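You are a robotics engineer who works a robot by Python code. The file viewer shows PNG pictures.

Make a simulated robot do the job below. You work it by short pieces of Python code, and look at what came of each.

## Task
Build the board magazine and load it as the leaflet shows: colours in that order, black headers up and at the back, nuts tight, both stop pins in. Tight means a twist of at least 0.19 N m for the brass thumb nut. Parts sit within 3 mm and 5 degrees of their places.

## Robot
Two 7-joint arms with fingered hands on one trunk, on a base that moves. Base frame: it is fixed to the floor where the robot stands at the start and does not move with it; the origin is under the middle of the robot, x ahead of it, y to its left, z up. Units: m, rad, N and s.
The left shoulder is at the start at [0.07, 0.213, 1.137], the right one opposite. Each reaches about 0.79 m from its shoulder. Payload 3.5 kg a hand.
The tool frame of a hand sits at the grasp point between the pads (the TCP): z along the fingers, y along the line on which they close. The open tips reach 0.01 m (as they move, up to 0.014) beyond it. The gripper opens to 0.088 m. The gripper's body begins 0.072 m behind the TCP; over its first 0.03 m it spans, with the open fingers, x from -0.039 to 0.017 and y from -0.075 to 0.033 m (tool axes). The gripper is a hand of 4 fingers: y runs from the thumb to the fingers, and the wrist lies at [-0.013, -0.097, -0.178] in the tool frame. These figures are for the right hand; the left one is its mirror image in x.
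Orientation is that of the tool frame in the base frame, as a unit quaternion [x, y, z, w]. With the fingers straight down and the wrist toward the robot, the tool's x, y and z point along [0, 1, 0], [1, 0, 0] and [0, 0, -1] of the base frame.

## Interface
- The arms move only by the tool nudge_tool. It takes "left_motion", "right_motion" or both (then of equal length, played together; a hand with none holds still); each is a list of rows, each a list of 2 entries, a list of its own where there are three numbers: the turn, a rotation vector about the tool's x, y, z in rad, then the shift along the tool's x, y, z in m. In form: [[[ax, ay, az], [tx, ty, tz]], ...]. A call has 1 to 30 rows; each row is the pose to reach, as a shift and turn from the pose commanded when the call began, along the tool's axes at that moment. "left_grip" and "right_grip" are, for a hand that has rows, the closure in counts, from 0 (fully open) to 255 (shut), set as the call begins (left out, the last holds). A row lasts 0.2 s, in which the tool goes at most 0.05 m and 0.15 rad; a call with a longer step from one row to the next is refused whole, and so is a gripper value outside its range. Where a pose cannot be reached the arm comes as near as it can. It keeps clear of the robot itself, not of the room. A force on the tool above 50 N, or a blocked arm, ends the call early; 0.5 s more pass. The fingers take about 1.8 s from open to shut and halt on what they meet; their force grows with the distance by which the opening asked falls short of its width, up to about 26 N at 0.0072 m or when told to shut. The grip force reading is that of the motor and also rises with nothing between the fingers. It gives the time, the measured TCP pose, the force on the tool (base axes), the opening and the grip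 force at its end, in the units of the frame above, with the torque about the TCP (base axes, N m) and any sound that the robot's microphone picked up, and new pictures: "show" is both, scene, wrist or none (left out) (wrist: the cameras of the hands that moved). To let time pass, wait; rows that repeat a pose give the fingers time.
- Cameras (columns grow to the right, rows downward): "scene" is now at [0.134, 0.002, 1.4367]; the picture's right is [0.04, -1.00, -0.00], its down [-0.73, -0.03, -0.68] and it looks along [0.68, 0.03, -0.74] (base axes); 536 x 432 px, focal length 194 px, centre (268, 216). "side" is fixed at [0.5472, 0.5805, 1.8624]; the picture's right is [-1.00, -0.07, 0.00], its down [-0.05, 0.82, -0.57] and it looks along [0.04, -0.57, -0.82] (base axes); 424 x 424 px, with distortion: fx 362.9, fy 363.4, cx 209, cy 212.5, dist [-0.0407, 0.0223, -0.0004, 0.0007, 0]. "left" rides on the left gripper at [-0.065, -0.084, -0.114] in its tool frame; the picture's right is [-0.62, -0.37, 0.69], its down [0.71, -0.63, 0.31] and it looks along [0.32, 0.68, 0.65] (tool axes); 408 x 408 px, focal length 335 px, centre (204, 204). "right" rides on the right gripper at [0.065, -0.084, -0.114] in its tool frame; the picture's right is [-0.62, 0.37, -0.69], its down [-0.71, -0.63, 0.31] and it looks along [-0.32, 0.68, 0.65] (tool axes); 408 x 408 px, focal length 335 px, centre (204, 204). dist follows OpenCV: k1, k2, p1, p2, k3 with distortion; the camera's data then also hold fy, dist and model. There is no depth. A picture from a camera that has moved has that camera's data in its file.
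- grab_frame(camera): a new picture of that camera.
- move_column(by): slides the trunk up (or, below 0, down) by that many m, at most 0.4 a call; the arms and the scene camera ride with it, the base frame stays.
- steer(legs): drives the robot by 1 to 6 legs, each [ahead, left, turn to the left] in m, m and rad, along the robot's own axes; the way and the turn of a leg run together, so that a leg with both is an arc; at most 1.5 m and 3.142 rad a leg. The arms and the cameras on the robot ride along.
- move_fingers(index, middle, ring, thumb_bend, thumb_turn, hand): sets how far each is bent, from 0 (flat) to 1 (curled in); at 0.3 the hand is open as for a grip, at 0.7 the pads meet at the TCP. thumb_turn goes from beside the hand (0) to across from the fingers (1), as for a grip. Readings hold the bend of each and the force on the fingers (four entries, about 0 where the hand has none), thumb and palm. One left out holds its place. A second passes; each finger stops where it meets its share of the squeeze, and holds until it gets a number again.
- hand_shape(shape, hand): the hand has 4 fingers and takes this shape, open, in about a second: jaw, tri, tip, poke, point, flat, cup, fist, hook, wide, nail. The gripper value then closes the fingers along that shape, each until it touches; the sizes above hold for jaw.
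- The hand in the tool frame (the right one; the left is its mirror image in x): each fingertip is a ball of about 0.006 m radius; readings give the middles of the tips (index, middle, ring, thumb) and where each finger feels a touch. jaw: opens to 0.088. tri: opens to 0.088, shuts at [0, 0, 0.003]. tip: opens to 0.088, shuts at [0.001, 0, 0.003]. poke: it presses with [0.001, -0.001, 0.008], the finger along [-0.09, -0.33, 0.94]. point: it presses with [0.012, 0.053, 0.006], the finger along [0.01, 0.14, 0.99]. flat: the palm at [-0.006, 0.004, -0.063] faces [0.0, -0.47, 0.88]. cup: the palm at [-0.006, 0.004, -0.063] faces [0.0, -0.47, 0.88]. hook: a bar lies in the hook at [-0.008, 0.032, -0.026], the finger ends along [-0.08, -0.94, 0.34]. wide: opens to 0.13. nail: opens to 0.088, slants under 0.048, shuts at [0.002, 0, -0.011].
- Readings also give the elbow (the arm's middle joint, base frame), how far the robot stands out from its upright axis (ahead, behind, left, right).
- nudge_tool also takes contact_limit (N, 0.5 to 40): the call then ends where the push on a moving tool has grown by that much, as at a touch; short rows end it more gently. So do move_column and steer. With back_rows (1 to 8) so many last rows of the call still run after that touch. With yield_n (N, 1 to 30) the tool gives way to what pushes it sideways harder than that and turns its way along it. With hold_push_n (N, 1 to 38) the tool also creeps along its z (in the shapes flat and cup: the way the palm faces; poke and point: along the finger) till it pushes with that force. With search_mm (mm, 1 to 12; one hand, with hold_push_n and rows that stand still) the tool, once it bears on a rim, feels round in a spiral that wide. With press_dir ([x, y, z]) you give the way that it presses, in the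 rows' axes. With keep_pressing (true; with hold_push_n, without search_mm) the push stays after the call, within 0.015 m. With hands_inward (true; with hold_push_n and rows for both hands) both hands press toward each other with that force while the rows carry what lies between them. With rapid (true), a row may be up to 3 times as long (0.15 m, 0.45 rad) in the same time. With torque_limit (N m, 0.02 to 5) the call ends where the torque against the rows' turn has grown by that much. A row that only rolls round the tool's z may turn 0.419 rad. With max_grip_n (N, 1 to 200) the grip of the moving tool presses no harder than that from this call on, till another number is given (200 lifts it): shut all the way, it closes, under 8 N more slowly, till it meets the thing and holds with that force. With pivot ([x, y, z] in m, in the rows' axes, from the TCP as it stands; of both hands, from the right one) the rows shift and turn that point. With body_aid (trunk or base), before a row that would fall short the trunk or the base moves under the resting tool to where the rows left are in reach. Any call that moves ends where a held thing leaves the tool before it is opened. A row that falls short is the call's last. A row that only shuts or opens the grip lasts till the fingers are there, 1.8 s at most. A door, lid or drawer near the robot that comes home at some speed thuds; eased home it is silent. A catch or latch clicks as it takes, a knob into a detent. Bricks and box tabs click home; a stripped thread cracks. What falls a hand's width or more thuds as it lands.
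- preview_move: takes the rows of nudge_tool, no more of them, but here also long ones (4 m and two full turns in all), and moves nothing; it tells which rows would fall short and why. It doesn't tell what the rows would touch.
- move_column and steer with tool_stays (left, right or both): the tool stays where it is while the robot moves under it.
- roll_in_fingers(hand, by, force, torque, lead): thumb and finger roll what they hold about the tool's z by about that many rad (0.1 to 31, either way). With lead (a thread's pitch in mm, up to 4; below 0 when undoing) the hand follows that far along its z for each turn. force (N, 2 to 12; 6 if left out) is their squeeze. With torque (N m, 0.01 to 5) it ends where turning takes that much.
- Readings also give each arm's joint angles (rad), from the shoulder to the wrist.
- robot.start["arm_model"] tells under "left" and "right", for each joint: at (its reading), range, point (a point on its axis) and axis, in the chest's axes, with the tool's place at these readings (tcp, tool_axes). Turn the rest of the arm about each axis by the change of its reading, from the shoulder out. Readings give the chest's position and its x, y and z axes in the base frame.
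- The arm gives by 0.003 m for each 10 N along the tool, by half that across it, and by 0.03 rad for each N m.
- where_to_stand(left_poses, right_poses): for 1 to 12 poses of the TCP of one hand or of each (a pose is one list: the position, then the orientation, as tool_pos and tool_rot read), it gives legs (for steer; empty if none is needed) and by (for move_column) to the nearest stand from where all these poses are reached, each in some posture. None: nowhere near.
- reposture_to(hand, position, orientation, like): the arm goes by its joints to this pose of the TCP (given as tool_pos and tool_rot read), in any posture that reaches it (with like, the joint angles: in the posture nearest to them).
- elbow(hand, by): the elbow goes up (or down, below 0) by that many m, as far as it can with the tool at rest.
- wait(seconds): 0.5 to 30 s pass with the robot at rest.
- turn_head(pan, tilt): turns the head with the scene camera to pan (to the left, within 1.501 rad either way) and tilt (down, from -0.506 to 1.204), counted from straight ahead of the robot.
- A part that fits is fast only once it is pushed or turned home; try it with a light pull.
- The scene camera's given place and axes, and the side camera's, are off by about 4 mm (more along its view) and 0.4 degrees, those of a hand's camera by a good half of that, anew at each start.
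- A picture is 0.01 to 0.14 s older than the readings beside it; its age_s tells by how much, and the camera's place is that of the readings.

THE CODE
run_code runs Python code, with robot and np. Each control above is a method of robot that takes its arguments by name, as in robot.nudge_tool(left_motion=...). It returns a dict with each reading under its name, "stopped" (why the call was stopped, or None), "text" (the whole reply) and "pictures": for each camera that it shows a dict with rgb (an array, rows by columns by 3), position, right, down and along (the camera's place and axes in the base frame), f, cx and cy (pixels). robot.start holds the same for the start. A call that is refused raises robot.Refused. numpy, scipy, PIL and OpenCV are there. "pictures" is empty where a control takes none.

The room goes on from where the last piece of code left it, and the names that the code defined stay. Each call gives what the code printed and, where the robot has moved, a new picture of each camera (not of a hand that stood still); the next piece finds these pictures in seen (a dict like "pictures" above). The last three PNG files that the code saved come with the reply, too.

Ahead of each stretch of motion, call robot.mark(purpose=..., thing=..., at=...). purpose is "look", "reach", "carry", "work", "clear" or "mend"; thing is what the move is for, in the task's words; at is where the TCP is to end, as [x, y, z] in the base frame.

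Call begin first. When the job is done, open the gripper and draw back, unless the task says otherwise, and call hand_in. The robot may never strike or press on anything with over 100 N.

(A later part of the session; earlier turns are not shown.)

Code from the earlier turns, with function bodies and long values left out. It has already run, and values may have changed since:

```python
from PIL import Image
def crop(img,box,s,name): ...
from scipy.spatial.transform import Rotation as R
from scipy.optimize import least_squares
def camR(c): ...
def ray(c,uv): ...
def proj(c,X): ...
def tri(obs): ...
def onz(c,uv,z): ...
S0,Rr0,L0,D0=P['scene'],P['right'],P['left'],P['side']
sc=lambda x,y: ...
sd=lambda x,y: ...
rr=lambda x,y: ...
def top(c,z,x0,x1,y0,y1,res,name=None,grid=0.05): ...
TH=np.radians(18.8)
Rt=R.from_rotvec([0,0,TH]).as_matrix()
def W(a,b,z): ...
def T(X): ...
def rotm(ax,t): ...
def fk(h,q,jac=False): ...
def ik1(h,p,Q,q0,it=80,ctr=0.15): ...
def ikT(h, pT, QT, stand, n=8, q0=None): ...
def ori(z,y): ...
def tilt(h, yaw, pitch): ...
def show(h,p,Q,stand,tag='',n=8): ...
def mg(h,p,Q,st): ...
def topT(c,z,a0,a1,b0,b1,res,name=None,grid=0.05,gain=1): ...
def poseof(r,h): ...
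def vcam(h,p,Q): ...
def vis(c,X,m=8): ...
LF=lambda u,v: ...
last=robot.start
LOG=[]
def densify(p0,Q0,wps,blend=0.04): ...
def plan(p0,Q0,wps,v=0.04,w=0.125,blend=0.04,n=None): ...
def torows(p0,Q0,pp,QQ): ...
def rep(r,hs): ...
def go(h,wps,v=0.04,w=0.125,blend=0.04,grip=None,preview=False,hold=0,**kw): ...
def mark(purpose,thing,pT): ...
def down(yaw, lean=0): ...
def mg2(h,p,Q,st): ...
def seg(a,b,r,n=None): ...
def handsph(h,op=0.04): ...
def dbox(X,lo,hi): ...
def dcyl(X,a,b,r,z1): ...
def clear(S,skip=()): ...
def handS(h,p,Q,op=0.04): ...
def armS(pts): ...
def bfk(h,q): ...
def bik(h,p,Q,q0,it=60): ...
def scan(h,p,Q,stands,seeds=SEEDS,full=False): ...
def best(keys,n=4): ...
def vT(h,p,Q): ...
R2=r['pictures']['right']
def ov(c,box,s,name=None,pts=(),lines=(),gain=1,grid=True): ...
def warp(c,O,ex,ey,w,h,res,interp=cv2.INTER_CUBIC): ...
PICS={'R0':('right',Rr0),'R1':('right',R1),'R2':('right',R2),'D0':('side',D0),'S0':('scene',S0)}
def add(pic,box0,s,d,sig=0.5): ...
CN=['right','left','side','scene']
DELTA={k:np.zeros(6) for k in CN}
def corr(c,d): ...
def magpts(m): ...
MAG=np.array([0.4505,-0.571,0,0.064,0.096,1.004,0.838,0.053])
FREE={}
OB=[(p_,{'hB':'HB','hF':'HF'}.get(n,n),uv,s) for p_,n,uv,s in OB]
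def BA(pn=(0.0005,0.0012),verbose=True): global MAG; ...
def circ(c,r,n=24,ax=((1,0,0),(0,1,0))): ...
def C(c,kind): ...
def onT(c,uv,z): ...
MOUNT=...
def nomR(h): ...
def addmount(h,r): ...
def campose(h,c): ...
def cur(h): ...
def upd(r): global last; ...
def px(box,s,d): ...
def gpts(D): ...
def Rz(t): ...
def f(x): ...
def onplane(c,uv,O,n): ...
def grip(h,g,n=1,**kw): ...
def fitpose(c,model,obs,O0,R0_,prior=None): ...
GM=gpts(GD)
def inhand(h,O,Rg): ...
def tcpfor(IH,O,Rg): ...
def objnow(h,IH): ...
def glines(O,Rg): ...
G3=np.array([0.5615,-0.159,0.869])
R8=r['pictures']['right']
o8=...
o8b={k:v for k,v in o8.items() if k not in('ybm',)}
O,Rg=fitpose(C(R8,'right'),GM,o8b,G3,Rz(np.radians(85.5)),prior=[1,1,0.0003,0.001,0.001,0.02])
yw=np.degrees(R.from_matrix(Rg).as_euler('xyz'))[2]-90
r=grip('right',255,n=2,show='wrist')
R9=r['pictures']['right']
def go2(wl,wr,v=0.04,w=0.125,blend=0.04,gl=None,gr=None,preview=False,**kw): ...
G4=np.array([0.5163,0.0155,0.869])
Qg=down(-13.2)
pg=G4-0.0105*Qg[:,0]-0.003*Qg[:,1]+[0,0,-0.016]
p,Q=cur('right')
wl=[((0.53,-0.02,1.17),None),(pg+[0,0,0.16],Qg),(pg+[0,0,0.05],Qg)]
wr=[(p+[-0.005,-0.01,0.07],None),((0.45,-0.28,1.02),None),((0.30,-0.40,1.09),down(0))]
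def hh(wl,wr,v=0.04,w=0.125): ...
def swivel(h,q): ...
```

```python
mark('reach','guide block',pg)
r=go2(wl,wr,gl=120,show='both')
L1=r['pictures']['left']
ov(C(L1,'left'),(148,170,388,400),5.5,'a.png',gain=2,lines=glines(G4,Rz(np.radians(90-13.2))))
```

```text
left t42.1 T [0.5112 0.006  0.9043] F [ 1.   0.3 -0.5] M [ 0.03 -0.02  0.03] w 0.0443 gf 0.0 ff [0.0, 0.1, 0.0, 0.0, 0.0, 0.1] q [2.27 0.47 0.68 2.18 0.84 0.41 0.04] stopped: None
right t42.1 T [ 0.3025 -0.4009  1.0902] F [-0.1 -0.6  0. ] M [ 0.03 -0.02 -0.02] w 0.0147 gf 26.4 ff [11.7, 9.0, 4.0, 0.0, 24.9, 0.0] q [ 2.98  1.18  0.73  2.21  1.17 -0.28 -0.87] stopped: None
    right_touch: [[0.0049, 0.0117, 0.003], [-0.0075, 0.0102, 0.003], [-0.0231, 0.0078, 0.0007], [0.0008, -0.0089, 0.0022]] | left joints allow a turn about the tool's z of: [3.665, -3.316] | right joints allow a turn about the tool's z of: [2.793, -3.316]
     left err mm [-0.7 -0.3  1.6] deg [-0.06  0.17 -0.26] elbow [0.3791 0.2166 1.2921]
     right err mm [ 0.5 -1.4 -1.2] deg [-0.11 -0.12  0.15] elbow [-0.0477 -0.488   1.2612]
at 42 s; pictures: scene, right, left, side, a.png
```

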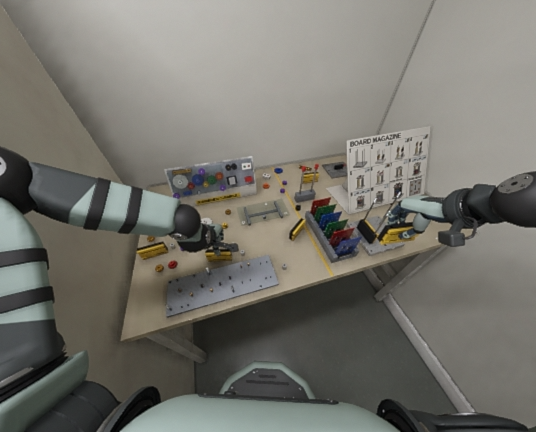

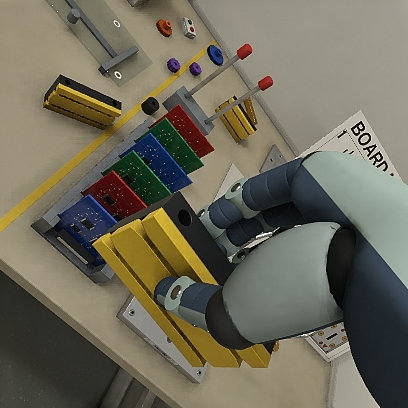

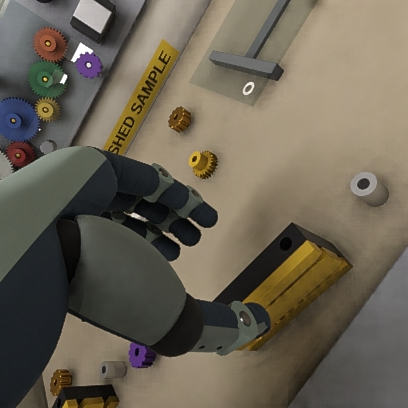

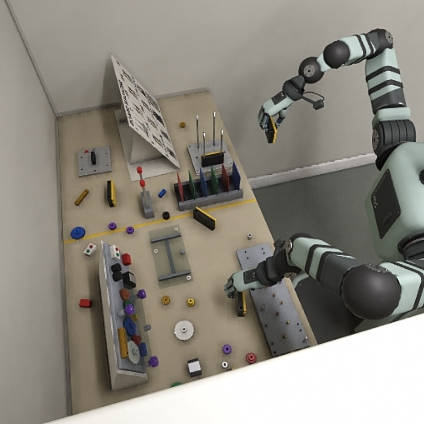

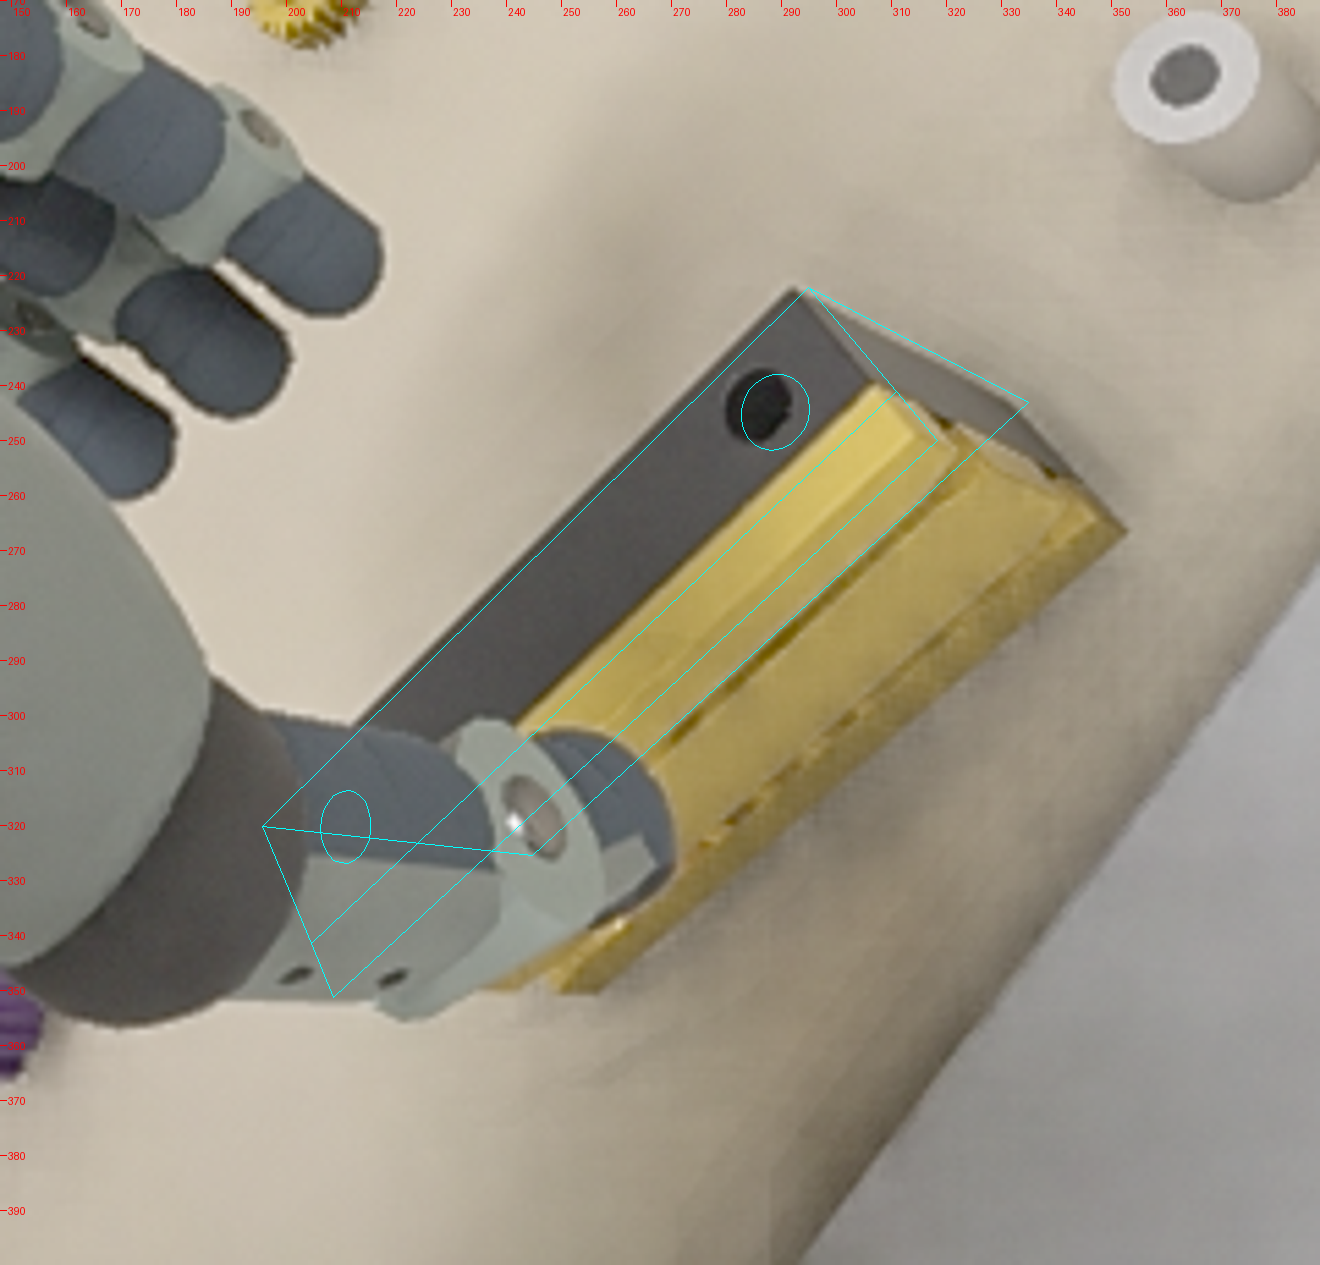

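```python
R10=r['pictures']['right'];D3=seen['side'];S3=r['pictures']['scene']
Lm=dict(L0);Lm['rgb']=L0['rgb'][:,::-1].copy()
a=ov(R2,(95,140,375,408),4,gain=1.8);b=ov(Lm,(95,140,375,408),4,gain=1.8)
im=Image.new('RGB',(a.width*2,a.height));im.paste(a,(0,0));im.paste(b,(a.width,0));im.save('a.png')
a=ov(L1,(150,20,300,190),6);b=ov(L0,(260,160,408,360),5)
im=Image.new('RGB',(a.width+b.width,max(a.height,b.height)));im.paste(a,(0,0));im.paste(b,(a.width,0));im.save('b.png')
ov(R8,(10,20,210,200),6,'c.png')
```

```text
at 42 s; pictures: b.png, c.png
```

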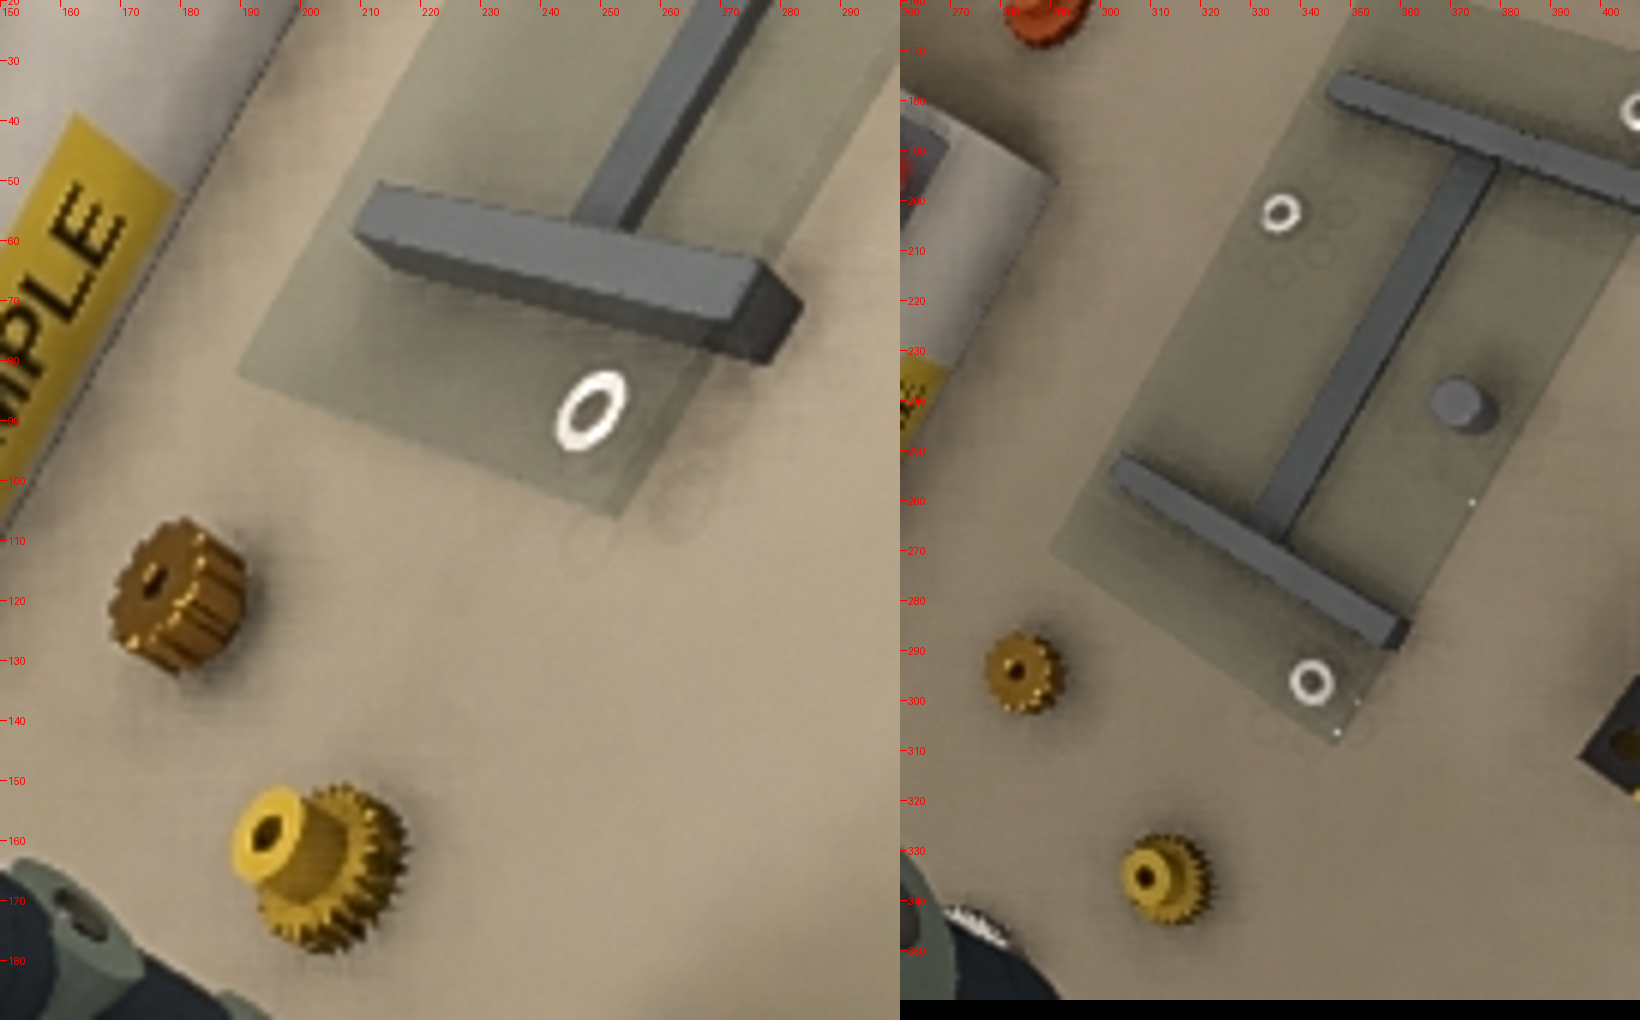

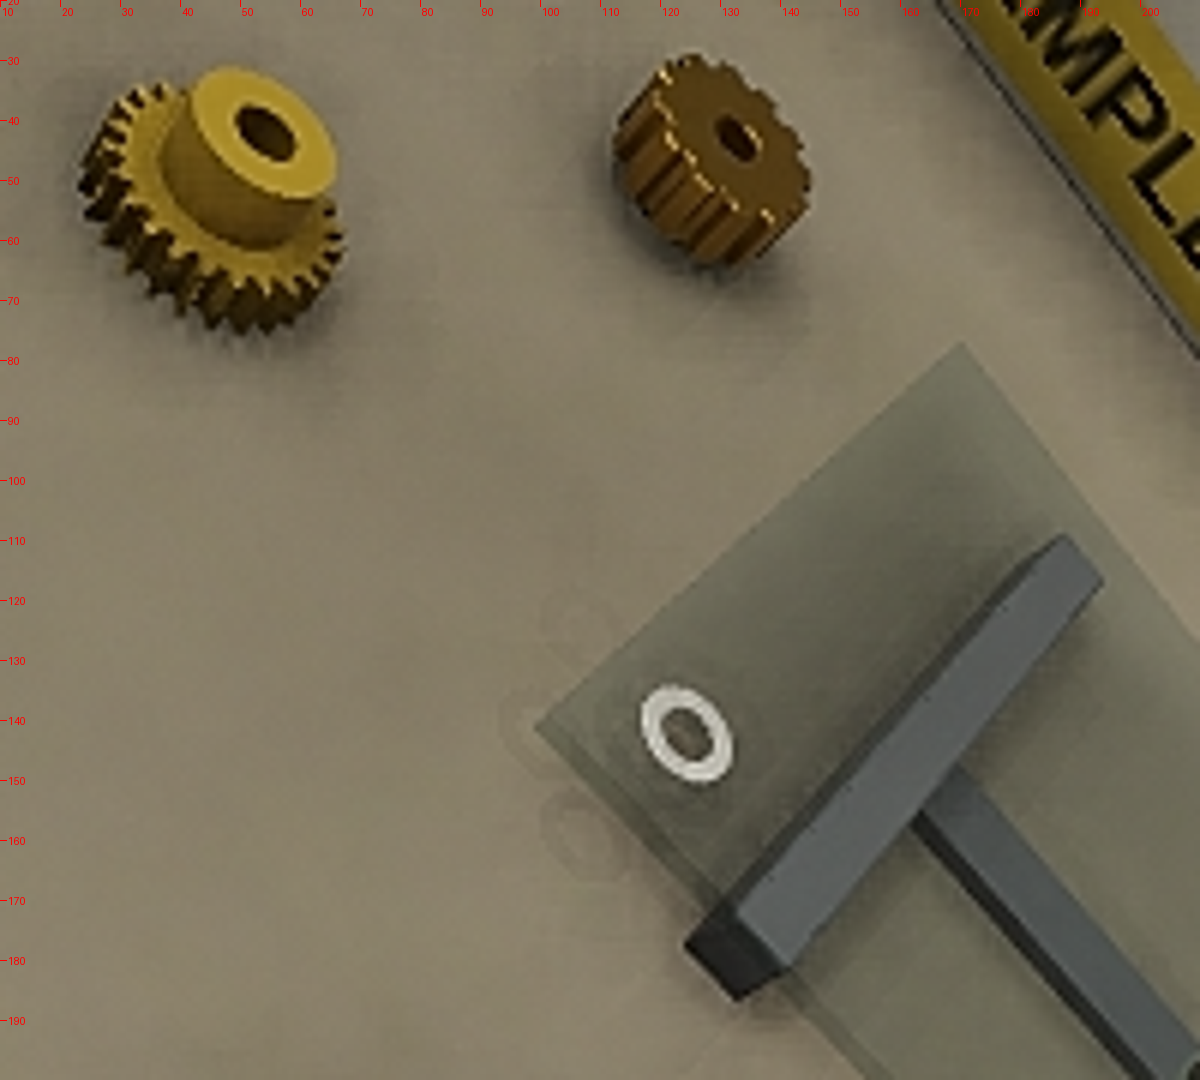

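```python
ov(R2,(95,140,375,408),4.5,'a.png',gain=1.8);ov(Lm,(95,140,375,408),4.5,'b.png',gain=1.8)
ov(R10,(100,0,300,140),7,'c.png')
```

```text
at 42 s; pictures: a.png, b.png, c.png
```

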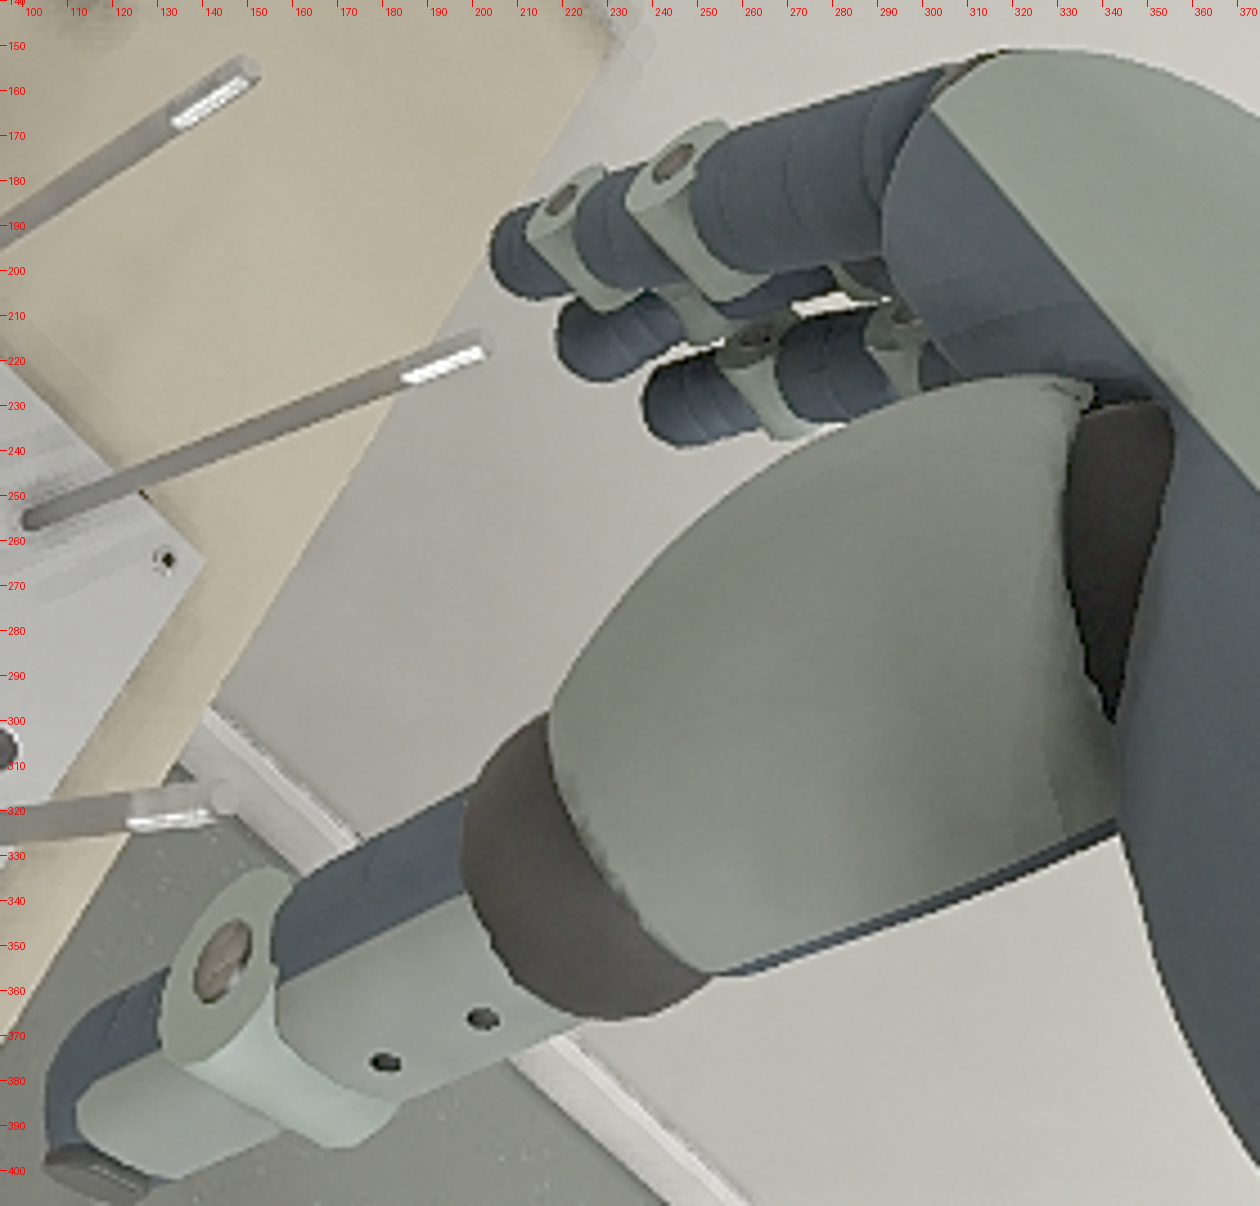

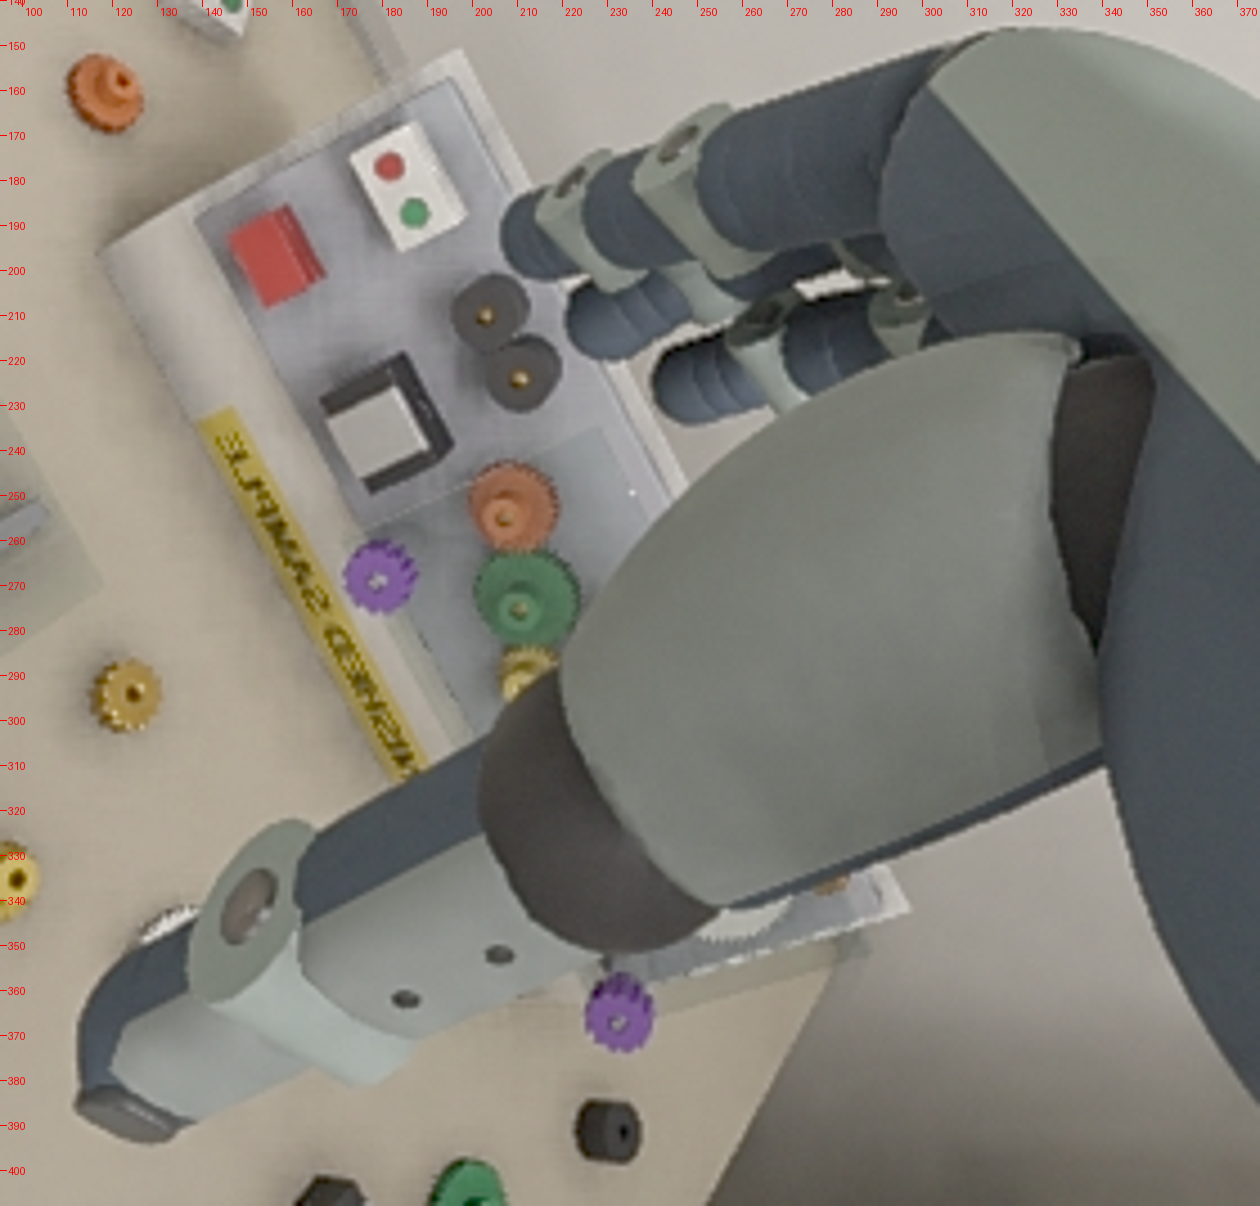

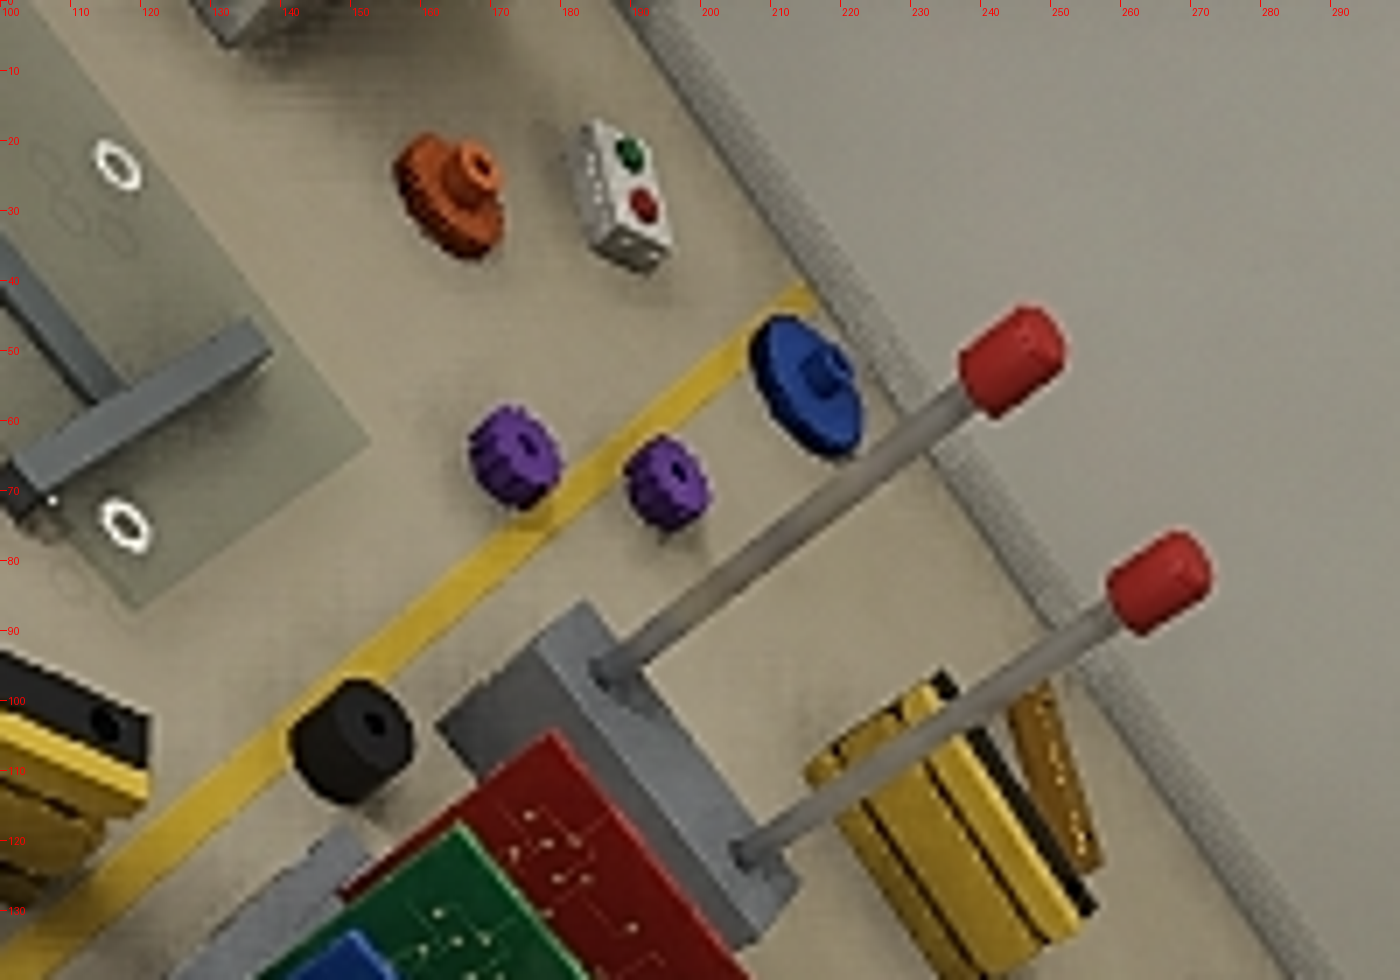

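```python
PICS.update({'L1':('left',L1),'R8':('right',R8),'R10':('right',R10)})
add('L1',(150,20),6,dict(n2=(153,579),yg=(266,834),w1=(591,411),gc1=(235,374),hc1=(380,182),hc2=(730,321)),0.4)
add('L0',(260-180,160),5,dict(n2=(1016,670),yg=(1145,877),w1=(1311,682),w2=(1281,213),gc1=(1050,548)),0.4)
add('L0',(204,0),6,dict(og=(489,949),pu1=(767,806),pu2=(663,675),rb=(387,812),gb=(344,842)),0.4)
add('R8',(10,20),6,dict(n2=(738,139),yg=(267,134),w1=(686,733),gc1=(961,342),hc1=(1103,580),hc2=(736,913)),0.4)
add('R10',(100,0),7,dict(w2=(118,165),og=(481,166),pu1=(526,446),pu2=(679,471),rb=(643,206),gb=(630,155),bg=(840,362)),0.4)
add('R10',(100,0),7,dict(p1=(1012,362),p2=(1160,583)),0.8)
HF=[((223,961),(248,906),0.12),((385,1062),(405,999),0.11),((483,1019),(499,955),0.104),((561,200),(569,183),0.178),((672,162),(677,144),0.165),((932,108),(929,89),0.132),((1110,722),(1095,657),0.083),((755,337),(762,315),0.19),((712,975),(719,911),0.095)]
HF=[(np.array([95+a[0]/4.5,140+a[1]/4.5]),np.array([408-(95+b[0]/4.5),140+b[1]/4.5]),d) for a,b,d in HF]
TIPS=[((0.005,0.049,0.002),(213.5,197)),((-0.009,0.05,0.003),(228,215)),((-0.023,0.05,0.0),(247,229.7))]
def tcam(h,d):
    M=MOUNT[h][1];return corr(dict(position=MOUNT[h][0],right=M[:,0],down=M[:,1],along=M[:,2],f=335.,cx=204.,cy=204.),d)
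def handres(x):
    cr,cl=tcam('right',x[:6]),tcam('left',x[6:12]);o=[]
    for a,b,d in HF:
        p_,u=ray(cr,a);o.append((proj(cl,(p_+u*d)*[-1,1,1])-b)/1.0)
    for X,uv in TIPS:o.append((proj(cr,X)-uv)/1.5)
    return np.concatenate(o)
def BA(pn=(0.0002,0.0005),verbose=True):
    global MAG
    names=sorted({o[1] for o in OB}-set(magpts(MAG)));pk=[k for k in PICS]
    for n in names:
        if n not in FREE: FREE[n]=T(tri([(PICS[o[0]][1],o[2]) for o in OB if o[1]==n])[0])
    x0=np.r_[np.concatenate([DELTA[k] for k in CN]),MAG,np.concatenate([FREE[n] for n in names]),np.zeros(6*len(pk))]
    def un(x):
        pts=magpts(x[24:32]);pts.update({n:x[32+3*i:35+3*i] for i,n in enumerate(names)});e=x[32+3*len(names):].reshape(-1,6)
        cams={k:corr(PICS[k][1],x[:24].reshape(4,6)[CN.index(PICS[k][0])]+e[i]) for i,k in enumerate(pk)};return pts,cams,e
    sg=np.array([[.002]*3+[.003]*3,[.002]*3+[.003]*3,[.003,.003,.006]+[.005]*3,[.003,.003,.006]+[.005]*3])
    G={k:[o for o in OB if o[0]==k] for k in pk}
    def f(x):
        pts,cams,e=un(x);res=[]
        for k in pk:
            oo=G[k]
            if oo: res.append(((proj(cams[k],np.array([pts[o[1]] for o in oo])@Rt.T)-np.array([o[2] for o in oo]))/np.array([o[3] for o in oo])[:,None]).ravel())
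        return np.r_[np.concatenate(res),x[:24]/sg.ravel(),(e/np.r_[[pn[0]]*3,[pn[1]]*3]).ravel(),(x[31]-0.0555)/0.01,handres(x)]
    s=least_squares(f,x0,x_scale=0.001,loss='soft_l1',f_scale=2,max_nfev=25);x=s.x
    sd_=np.sqrt(np.diag(np.linalg.pinv(s.jac.T@s.jac)))
    for i,k in enumerate(CN): DELTA[k]=x[6*i:6*i+6]
    MAG=x[24:32];pts,cams,e=un(x)
    for n in names: FREE[n]=pts[n]
    if verbose:
        print('cost',s.cost,'n',len(s.fun)-len(x),'hand',np.round(handres(x),1))
        for i,k in enumerate(CN): print(k,np.round(DELTA[k]*1000,1),'+-',np.round(sd_[6*i:6*i+6]*1000,1))
        print('MAG',MAG,'+-',np.round(sd_[24:32]*1000,1))
        for i,k in enumerate(pk): print(k,np.round(e[i]*1000,1),[(o[1],np.round(proj(cams[k],W(*pts[o[1]]))-o[2],1).tolist()) for o in G[k] if np.abs(proj(cams[k],W(*pts[o[1]]))-o[2]).max()>1.8*o[3]])
    return cams
cams=BA();print({k:FREE[k] for k in ('n1','n2','p1','p2')})
oL=px((148,170),5.5,dict(hm=(758,406),otm=(794,288),jtm=(877,382),ytm=(915,437),obm=(1008,398),ybm=(1129,532),ybp=(598,993)))
O,Rg=fitpose(C(L1,'left'),GM,oL,G4,Rz(np.radians(77)),prior=[1,1,0.0005,0.001,0.001,0.02]); print(O,np.degrees(R.from_matrix(Rg).as_euler('xyz')))
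```

```text
cost 31.60201283477288 n 148 hand [ 0.3  0.2  0.2 -0.1  0.1  0.  -0.3 -0.1 -0.5  0.1 -0.7 -0.4 -0.5  0.3  0.4  0.6  0.1 -0.7  0.1 -0.4  0.1 -0.9 -0.4 -0.3]
right [ 0.3 -1.9  1.1 -1.1  0.  -1.7] +- [0.5 0.5 0.6 1.3 1.2 1.4]
left [ 0.3  0.2 -2.8 -2.2  3.7  1.8] +- [0.5 0.5 0.7 1.6 1.4 1.4]
side [-0.3  1.1 -2.8 -1.1 -2.4  1.8] +- [2.6 2.6 4.2 2.1 2.  2.8]
scene [ 2.1  1.6 -0.6  0.1  1.5 -0.9] +- [2.3 2.2 2.6 2.8 2.7 2.7]
MAG [ 0.4526 -0.5741  0.003   0.064   0.0959  1.0026  0.8372  0.0555] +- [ 0.3  0.4  2.7  0.4  0.4  0.7  1.3 10. ]
R0 [ 0.1  0.   0.1 -0.1  0.1 -0.1] []
R1 [-0.  0. -0. -0. -0. -0.] []
R2 [-0.1  0.1 -0.1 -0.4 -0.1  0.1] [('tFR', [1.7, -0.6]), ('tFL', [-1.6, 0.3])]
D0 [-0.  0. -0. -0. -0.  0.] []
S0 [ 0.  0. -0.  0.  0. -0.] []
L0 [-0.   0.  -0.  -0.  -0.1 -0. ] []
R5 [ 0.  -0.   0.   0.1  0.1 -0.1] []
L1 [ 0.2  0.   0.  -0.   0.3  0.1] []
R8 [ 0.1 -0.1 -0.   0.2  0.1  0.1] []
R10 [-0.  -0.  -0.   0.  -0.1 -0.1] []
{'n1': array([ 0.5144, -0.7757,  0.8347]), 'n2': array([ 0.7275, -0.0453,  0.8356]), 'p1': array([ 0.7223, -0.3724,  0.989 ]), 'p2': array([ 0.7223, -0.4285,  0.9887])}
   res [-0.   0.3 -0.6 -0.5 -0.1  0.9  0.2 -0.4  0.2  0.   0.2 -0.1  0.1 -0.2  0.   0.  -0.   0.1 -0.  -0. ] sd [0.2 0.1 0.4 1.  1.  3.2]
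[0.5166 0.0161 0.869 ] [ 0.0009 -0.0205 76.9735]
at 42 s; pictures: none, as the robot has not moved
```

```python
Qg=down(-13.0); pg=np.r_[O[:2],0.853]-0.0105*Qg[:,0]-0.003*Qg[:,1]
r=go('left',[(pg,Qg)],v=0.02,show='wrist')
r=grip('left',255,n=2,show='wrist')
L2=r['pictures']['left']
mark('carry','guide block',(0.441,-0.619,0.87))
r=go('left',[(pg+[0,-0.005,0.08],None),((0.41,-0.11,1.08),down(-50))],show='both')
ov(r['pictures']['left'],(108,150,368,408),5,'a.png',gain=2)
```

```text
left t43.5 T [0.5121 0.0068 0.8514] F [-0.2  0.5  0. ] M [0.01 0.03 0.01] w 0.0443 gf 0.0 ff [0.1, 0.0, 0.1, 0.1, 0.1, 0.0] q [2.11 0.44 0.65 2.12 0.78 0.54 0.02] stopped: None
    right_touch: [[0.005, 0.0119, 0.0027], [-0.0087, 0.0105, 0.003], [-0.0234, 0.0081, 0.0003], [0.0004, -0.0083, 0.0018]] | left joints allow a turn about the tool's z of: [3.84, -3.84]
    err mm [ 0.2 -1.   0.2] deg [ 0.05  0.19 -0.07]
left t45.6 T [0.512  0.0069 0.8514] F [0.6 0.2 0.3] M [ 0.02 -0.02  0.02] w 0.0117 gf 25.8 ff [17.4, 6.0, 3.2, 0.0, 26.9, 0.0] q [2.11 0.44 0.65 2.12 0.78 0.54 0.02] stopped: None
    left_mean force: [-0.1, -0.1, 0.11] | left_touch: [[-0.0088, 0.0103, 0.0036], [0.0099, 0.0088, 0.0031], [0.0215, 0.0065, -0.0001], [-0.0011, -0.0102, 0.0018]] | right_mean force: [-0.07, -0.09, -0.73] | right_touch: [[0.0052, 0.0116, 0.0027], [-0.0079, 0.0098, 0.003], [-0.0231, 0.0089, 0.0002], [-0.0001, -0.0091, 0.0025]] | left joints allow a turn about the tool's z of: [3.84, -3.84]
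    tips [[-0.0066, 0.0131, 0.0043], [0.0104, 0.0126, 0.0033], [0.0232, 0.0122, -0.0002], [-0.003, -0.0128, 0.0021]]
left t48.2 T [ 0.4097 -0.1084  1.0783] F [-0.6  0.3 -2.1] M [-0.   -0.01  0.02] w 0.0114 gf 26.0 ff [16.0, 6.5, 4.1, 0.0, 26.7, 0.0] q [ 2.62  0.44  1.06  2.16  0.78 -0.15 -0.3 ] stopped: None
    left_touch: [[-0.0078, 0.0089, 0.0026], [0.0101, 0.0092, 0.0033], [0.0235, 0.0087, -0.0005], [-0.0006, -0.011, 0.0015]] | right_touch: [[0.0051, 0.0123, 0.0032], [-0.0081, 0.0093, 0.0033], [-0.0228, 0.0077, 0.0001], [-0.0002, -0.0096, 0.0022]] | left joints allow a turn about the tool's z of: [3.142, -1.571]
    err mm [-1.   0.7 -0.4] deg [ 0.2  -0.47  0.3 ]
at 48 s; pictures: scene, left, side, a.png
```

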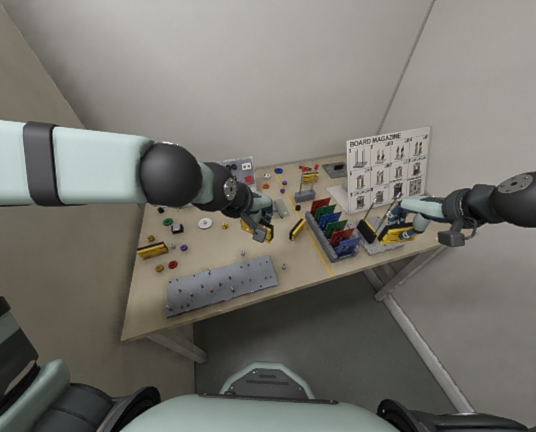

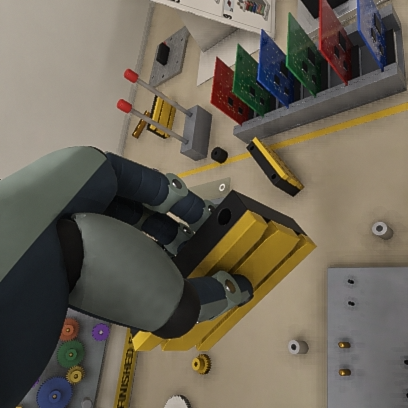

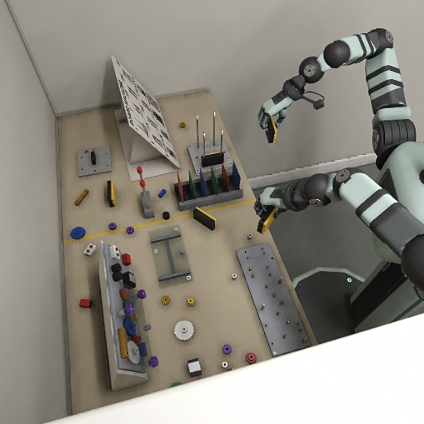

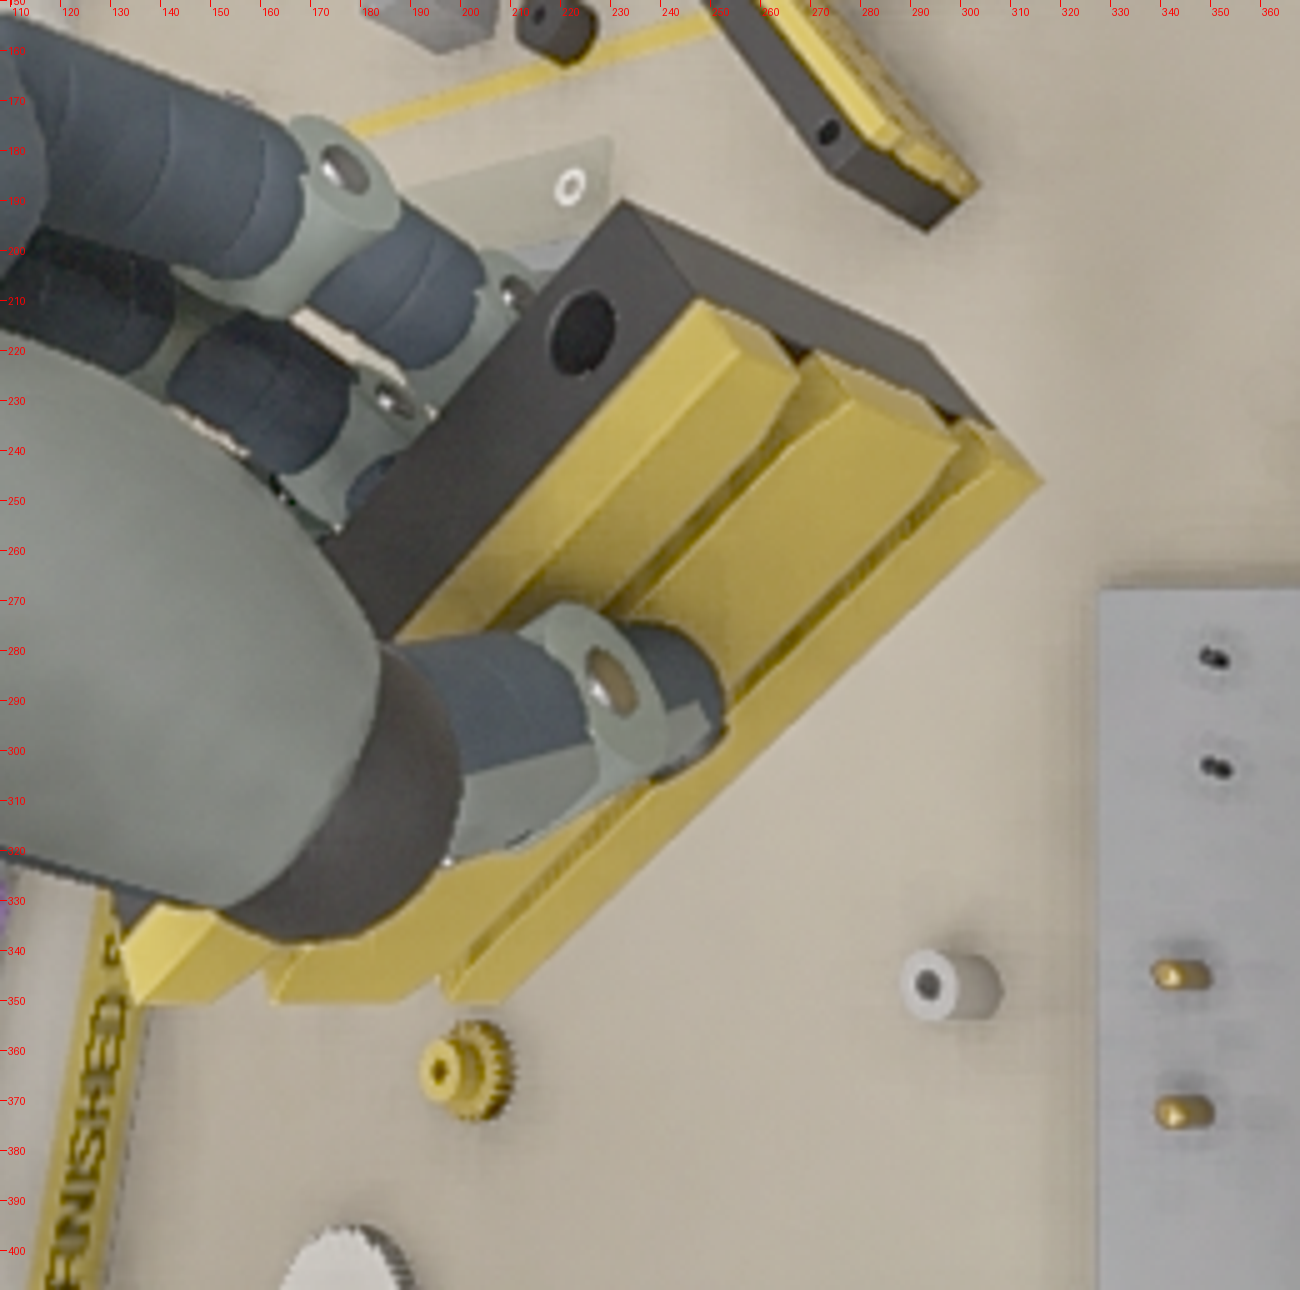

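```python
L3=r['pictures']['left'];S4=r['pictures']['scene']
def stand():
    x,y,hd=last['robot x, y, heading'];return np.r_[T([x,y,0])[:2],hd-TH,last['chest position'][2]]
def drive(a,b,yaw,**kw):
    x,y,hd=last['robot x, y, heading'];d=Rz(-hd)@(W(a,b,0)-[x,y,0]);dy=yaw+TH-hd
    if abs(dy)>0.02:  # arc: the way turns with the robot
        A=np.array([[np.sin(dy),np.cos(dy)-1],[1-np.cos(dy),np.sin(dy)]])/dy; d=np.linalg.solve(A,d[:2])
    r=upd(robot.steer(legs=[[float(d[0]),float(d[1]),float(dy)]],**kw));print('stand',stand(),r['stopped'],'t',r['time']);return r
r=drive(0.1,-0.35,-TH)
print(r['text'])
L4=robot.grab_frame(camera='left')['pictures']['left'];R11=robot.grab_frame(camera='right')['pictures']['right']
mp=magpts(MAG)
def maglines(): return [circ(mp[k],0.003) for k in mp if k[0] in 'tf']
ov(C(L4,'left'),(108,0,408,408),3.2,'a.png',gain=1.5,lines=maglines(),pts=[FREE[k] for k in ('n1','HB','HF','sBL','sBR','sFL','sFR','g22','g23','g13','g33')])
```

```text
stand [ 0.0994 -0.3499 -0.3241  1.1359] None t 50.4
time: 50.4
left_tool_pos: [0.6357, -0.2721, 1.0782]
left_tool_rot: [0.869, 0.494, 0.004, -0.002]
left_wrist_force: [0.2, 0.4, -1.4]
left_wrist_torque: [0.02, 0.0, -0.03]
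left_gripper_width: 0.0115
left_finger_force: 25.6
left_shape: jaw
left_bend: [0.64, 0.64, 0.65, 0.63, 1.0]
left_finger forces: [14.9, 6.0, 3.5, 0.0, 24.2, 0.0]
left_fingertips: [[-0.0052, 0.013, 0.0036], [0.0076, 0.0134, 0.0023], [0.023, 0.0119, 0.0004], [-0.0008, -0.0143, 0.0023]]
left_touch: [[-0.0054, 0.0099, 0.0033], [0.0082, 0.0093, 0.0032], [0.0214, 0.0078, -0.0004], [-0.001, -0.0109, 0.0014]]
left_joint angles: [2.625, 0.445, 1.063, 2.173, 0.782, -0.15, -0.298]
left_elbow: [0.4257, 0.015, 1.3714]
right_tool_pos: [0.6244, -0.5836, 1.0891]
right_tool_rot: [0.579, 0.815, 0.001, -0.001]
right_wrist_force: [-0.4, 0.1, -1.2]
right_wrist_torque: [0.01, 0.0, 0.02]
right_gripper_width: 0.0147
right_finger_force: 25.5
right_shape: jaw
right_bend: [0.63, 0.64, 0.65, 0.64, 1.0]
right_finger forces: [11.8, 9.0, 4.1, 0.1, 24.8, 0.0]
right_fingertips: [[0.0044, 0.0147, 0.0025], [-0.008, 0.0127, 0.0034], [-0.023, 0.0114, 0.0003], [-0.0003, -0.0122, 0.0027]]
right_touch: [[0.0047, 0.013, 0.0033], [-0.0082, 0.0097, 0.0033], [-0.0231, 0.0081, -0.0005], [0.0003, -0.0089, 0.0028]]
right_joint angles: [2.985, 1.173, 0.731, 2.22, 1.164, -0.279, -0.86]
right_elbow: [0.3222, -0.7795, 1.265]
trunk travel left (down, up): [-0.7, 0.14]
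robot x, y, heading: [0.2069, -0.2992, 0.004]
stands out: [0.476, 0.265, 0.38, 0.557]
chest position: [0.215, -0.3047, 1.1359]
chest axes: [[1.0, 0.0005, -0.005], [-0.0005, 1.0, 0.0044], [0.005, -0.0044, 1.0]]
head pan, tilt: [0.038, 0.824]
at 50 s; pictures: scene, right, left, side, a.png
```

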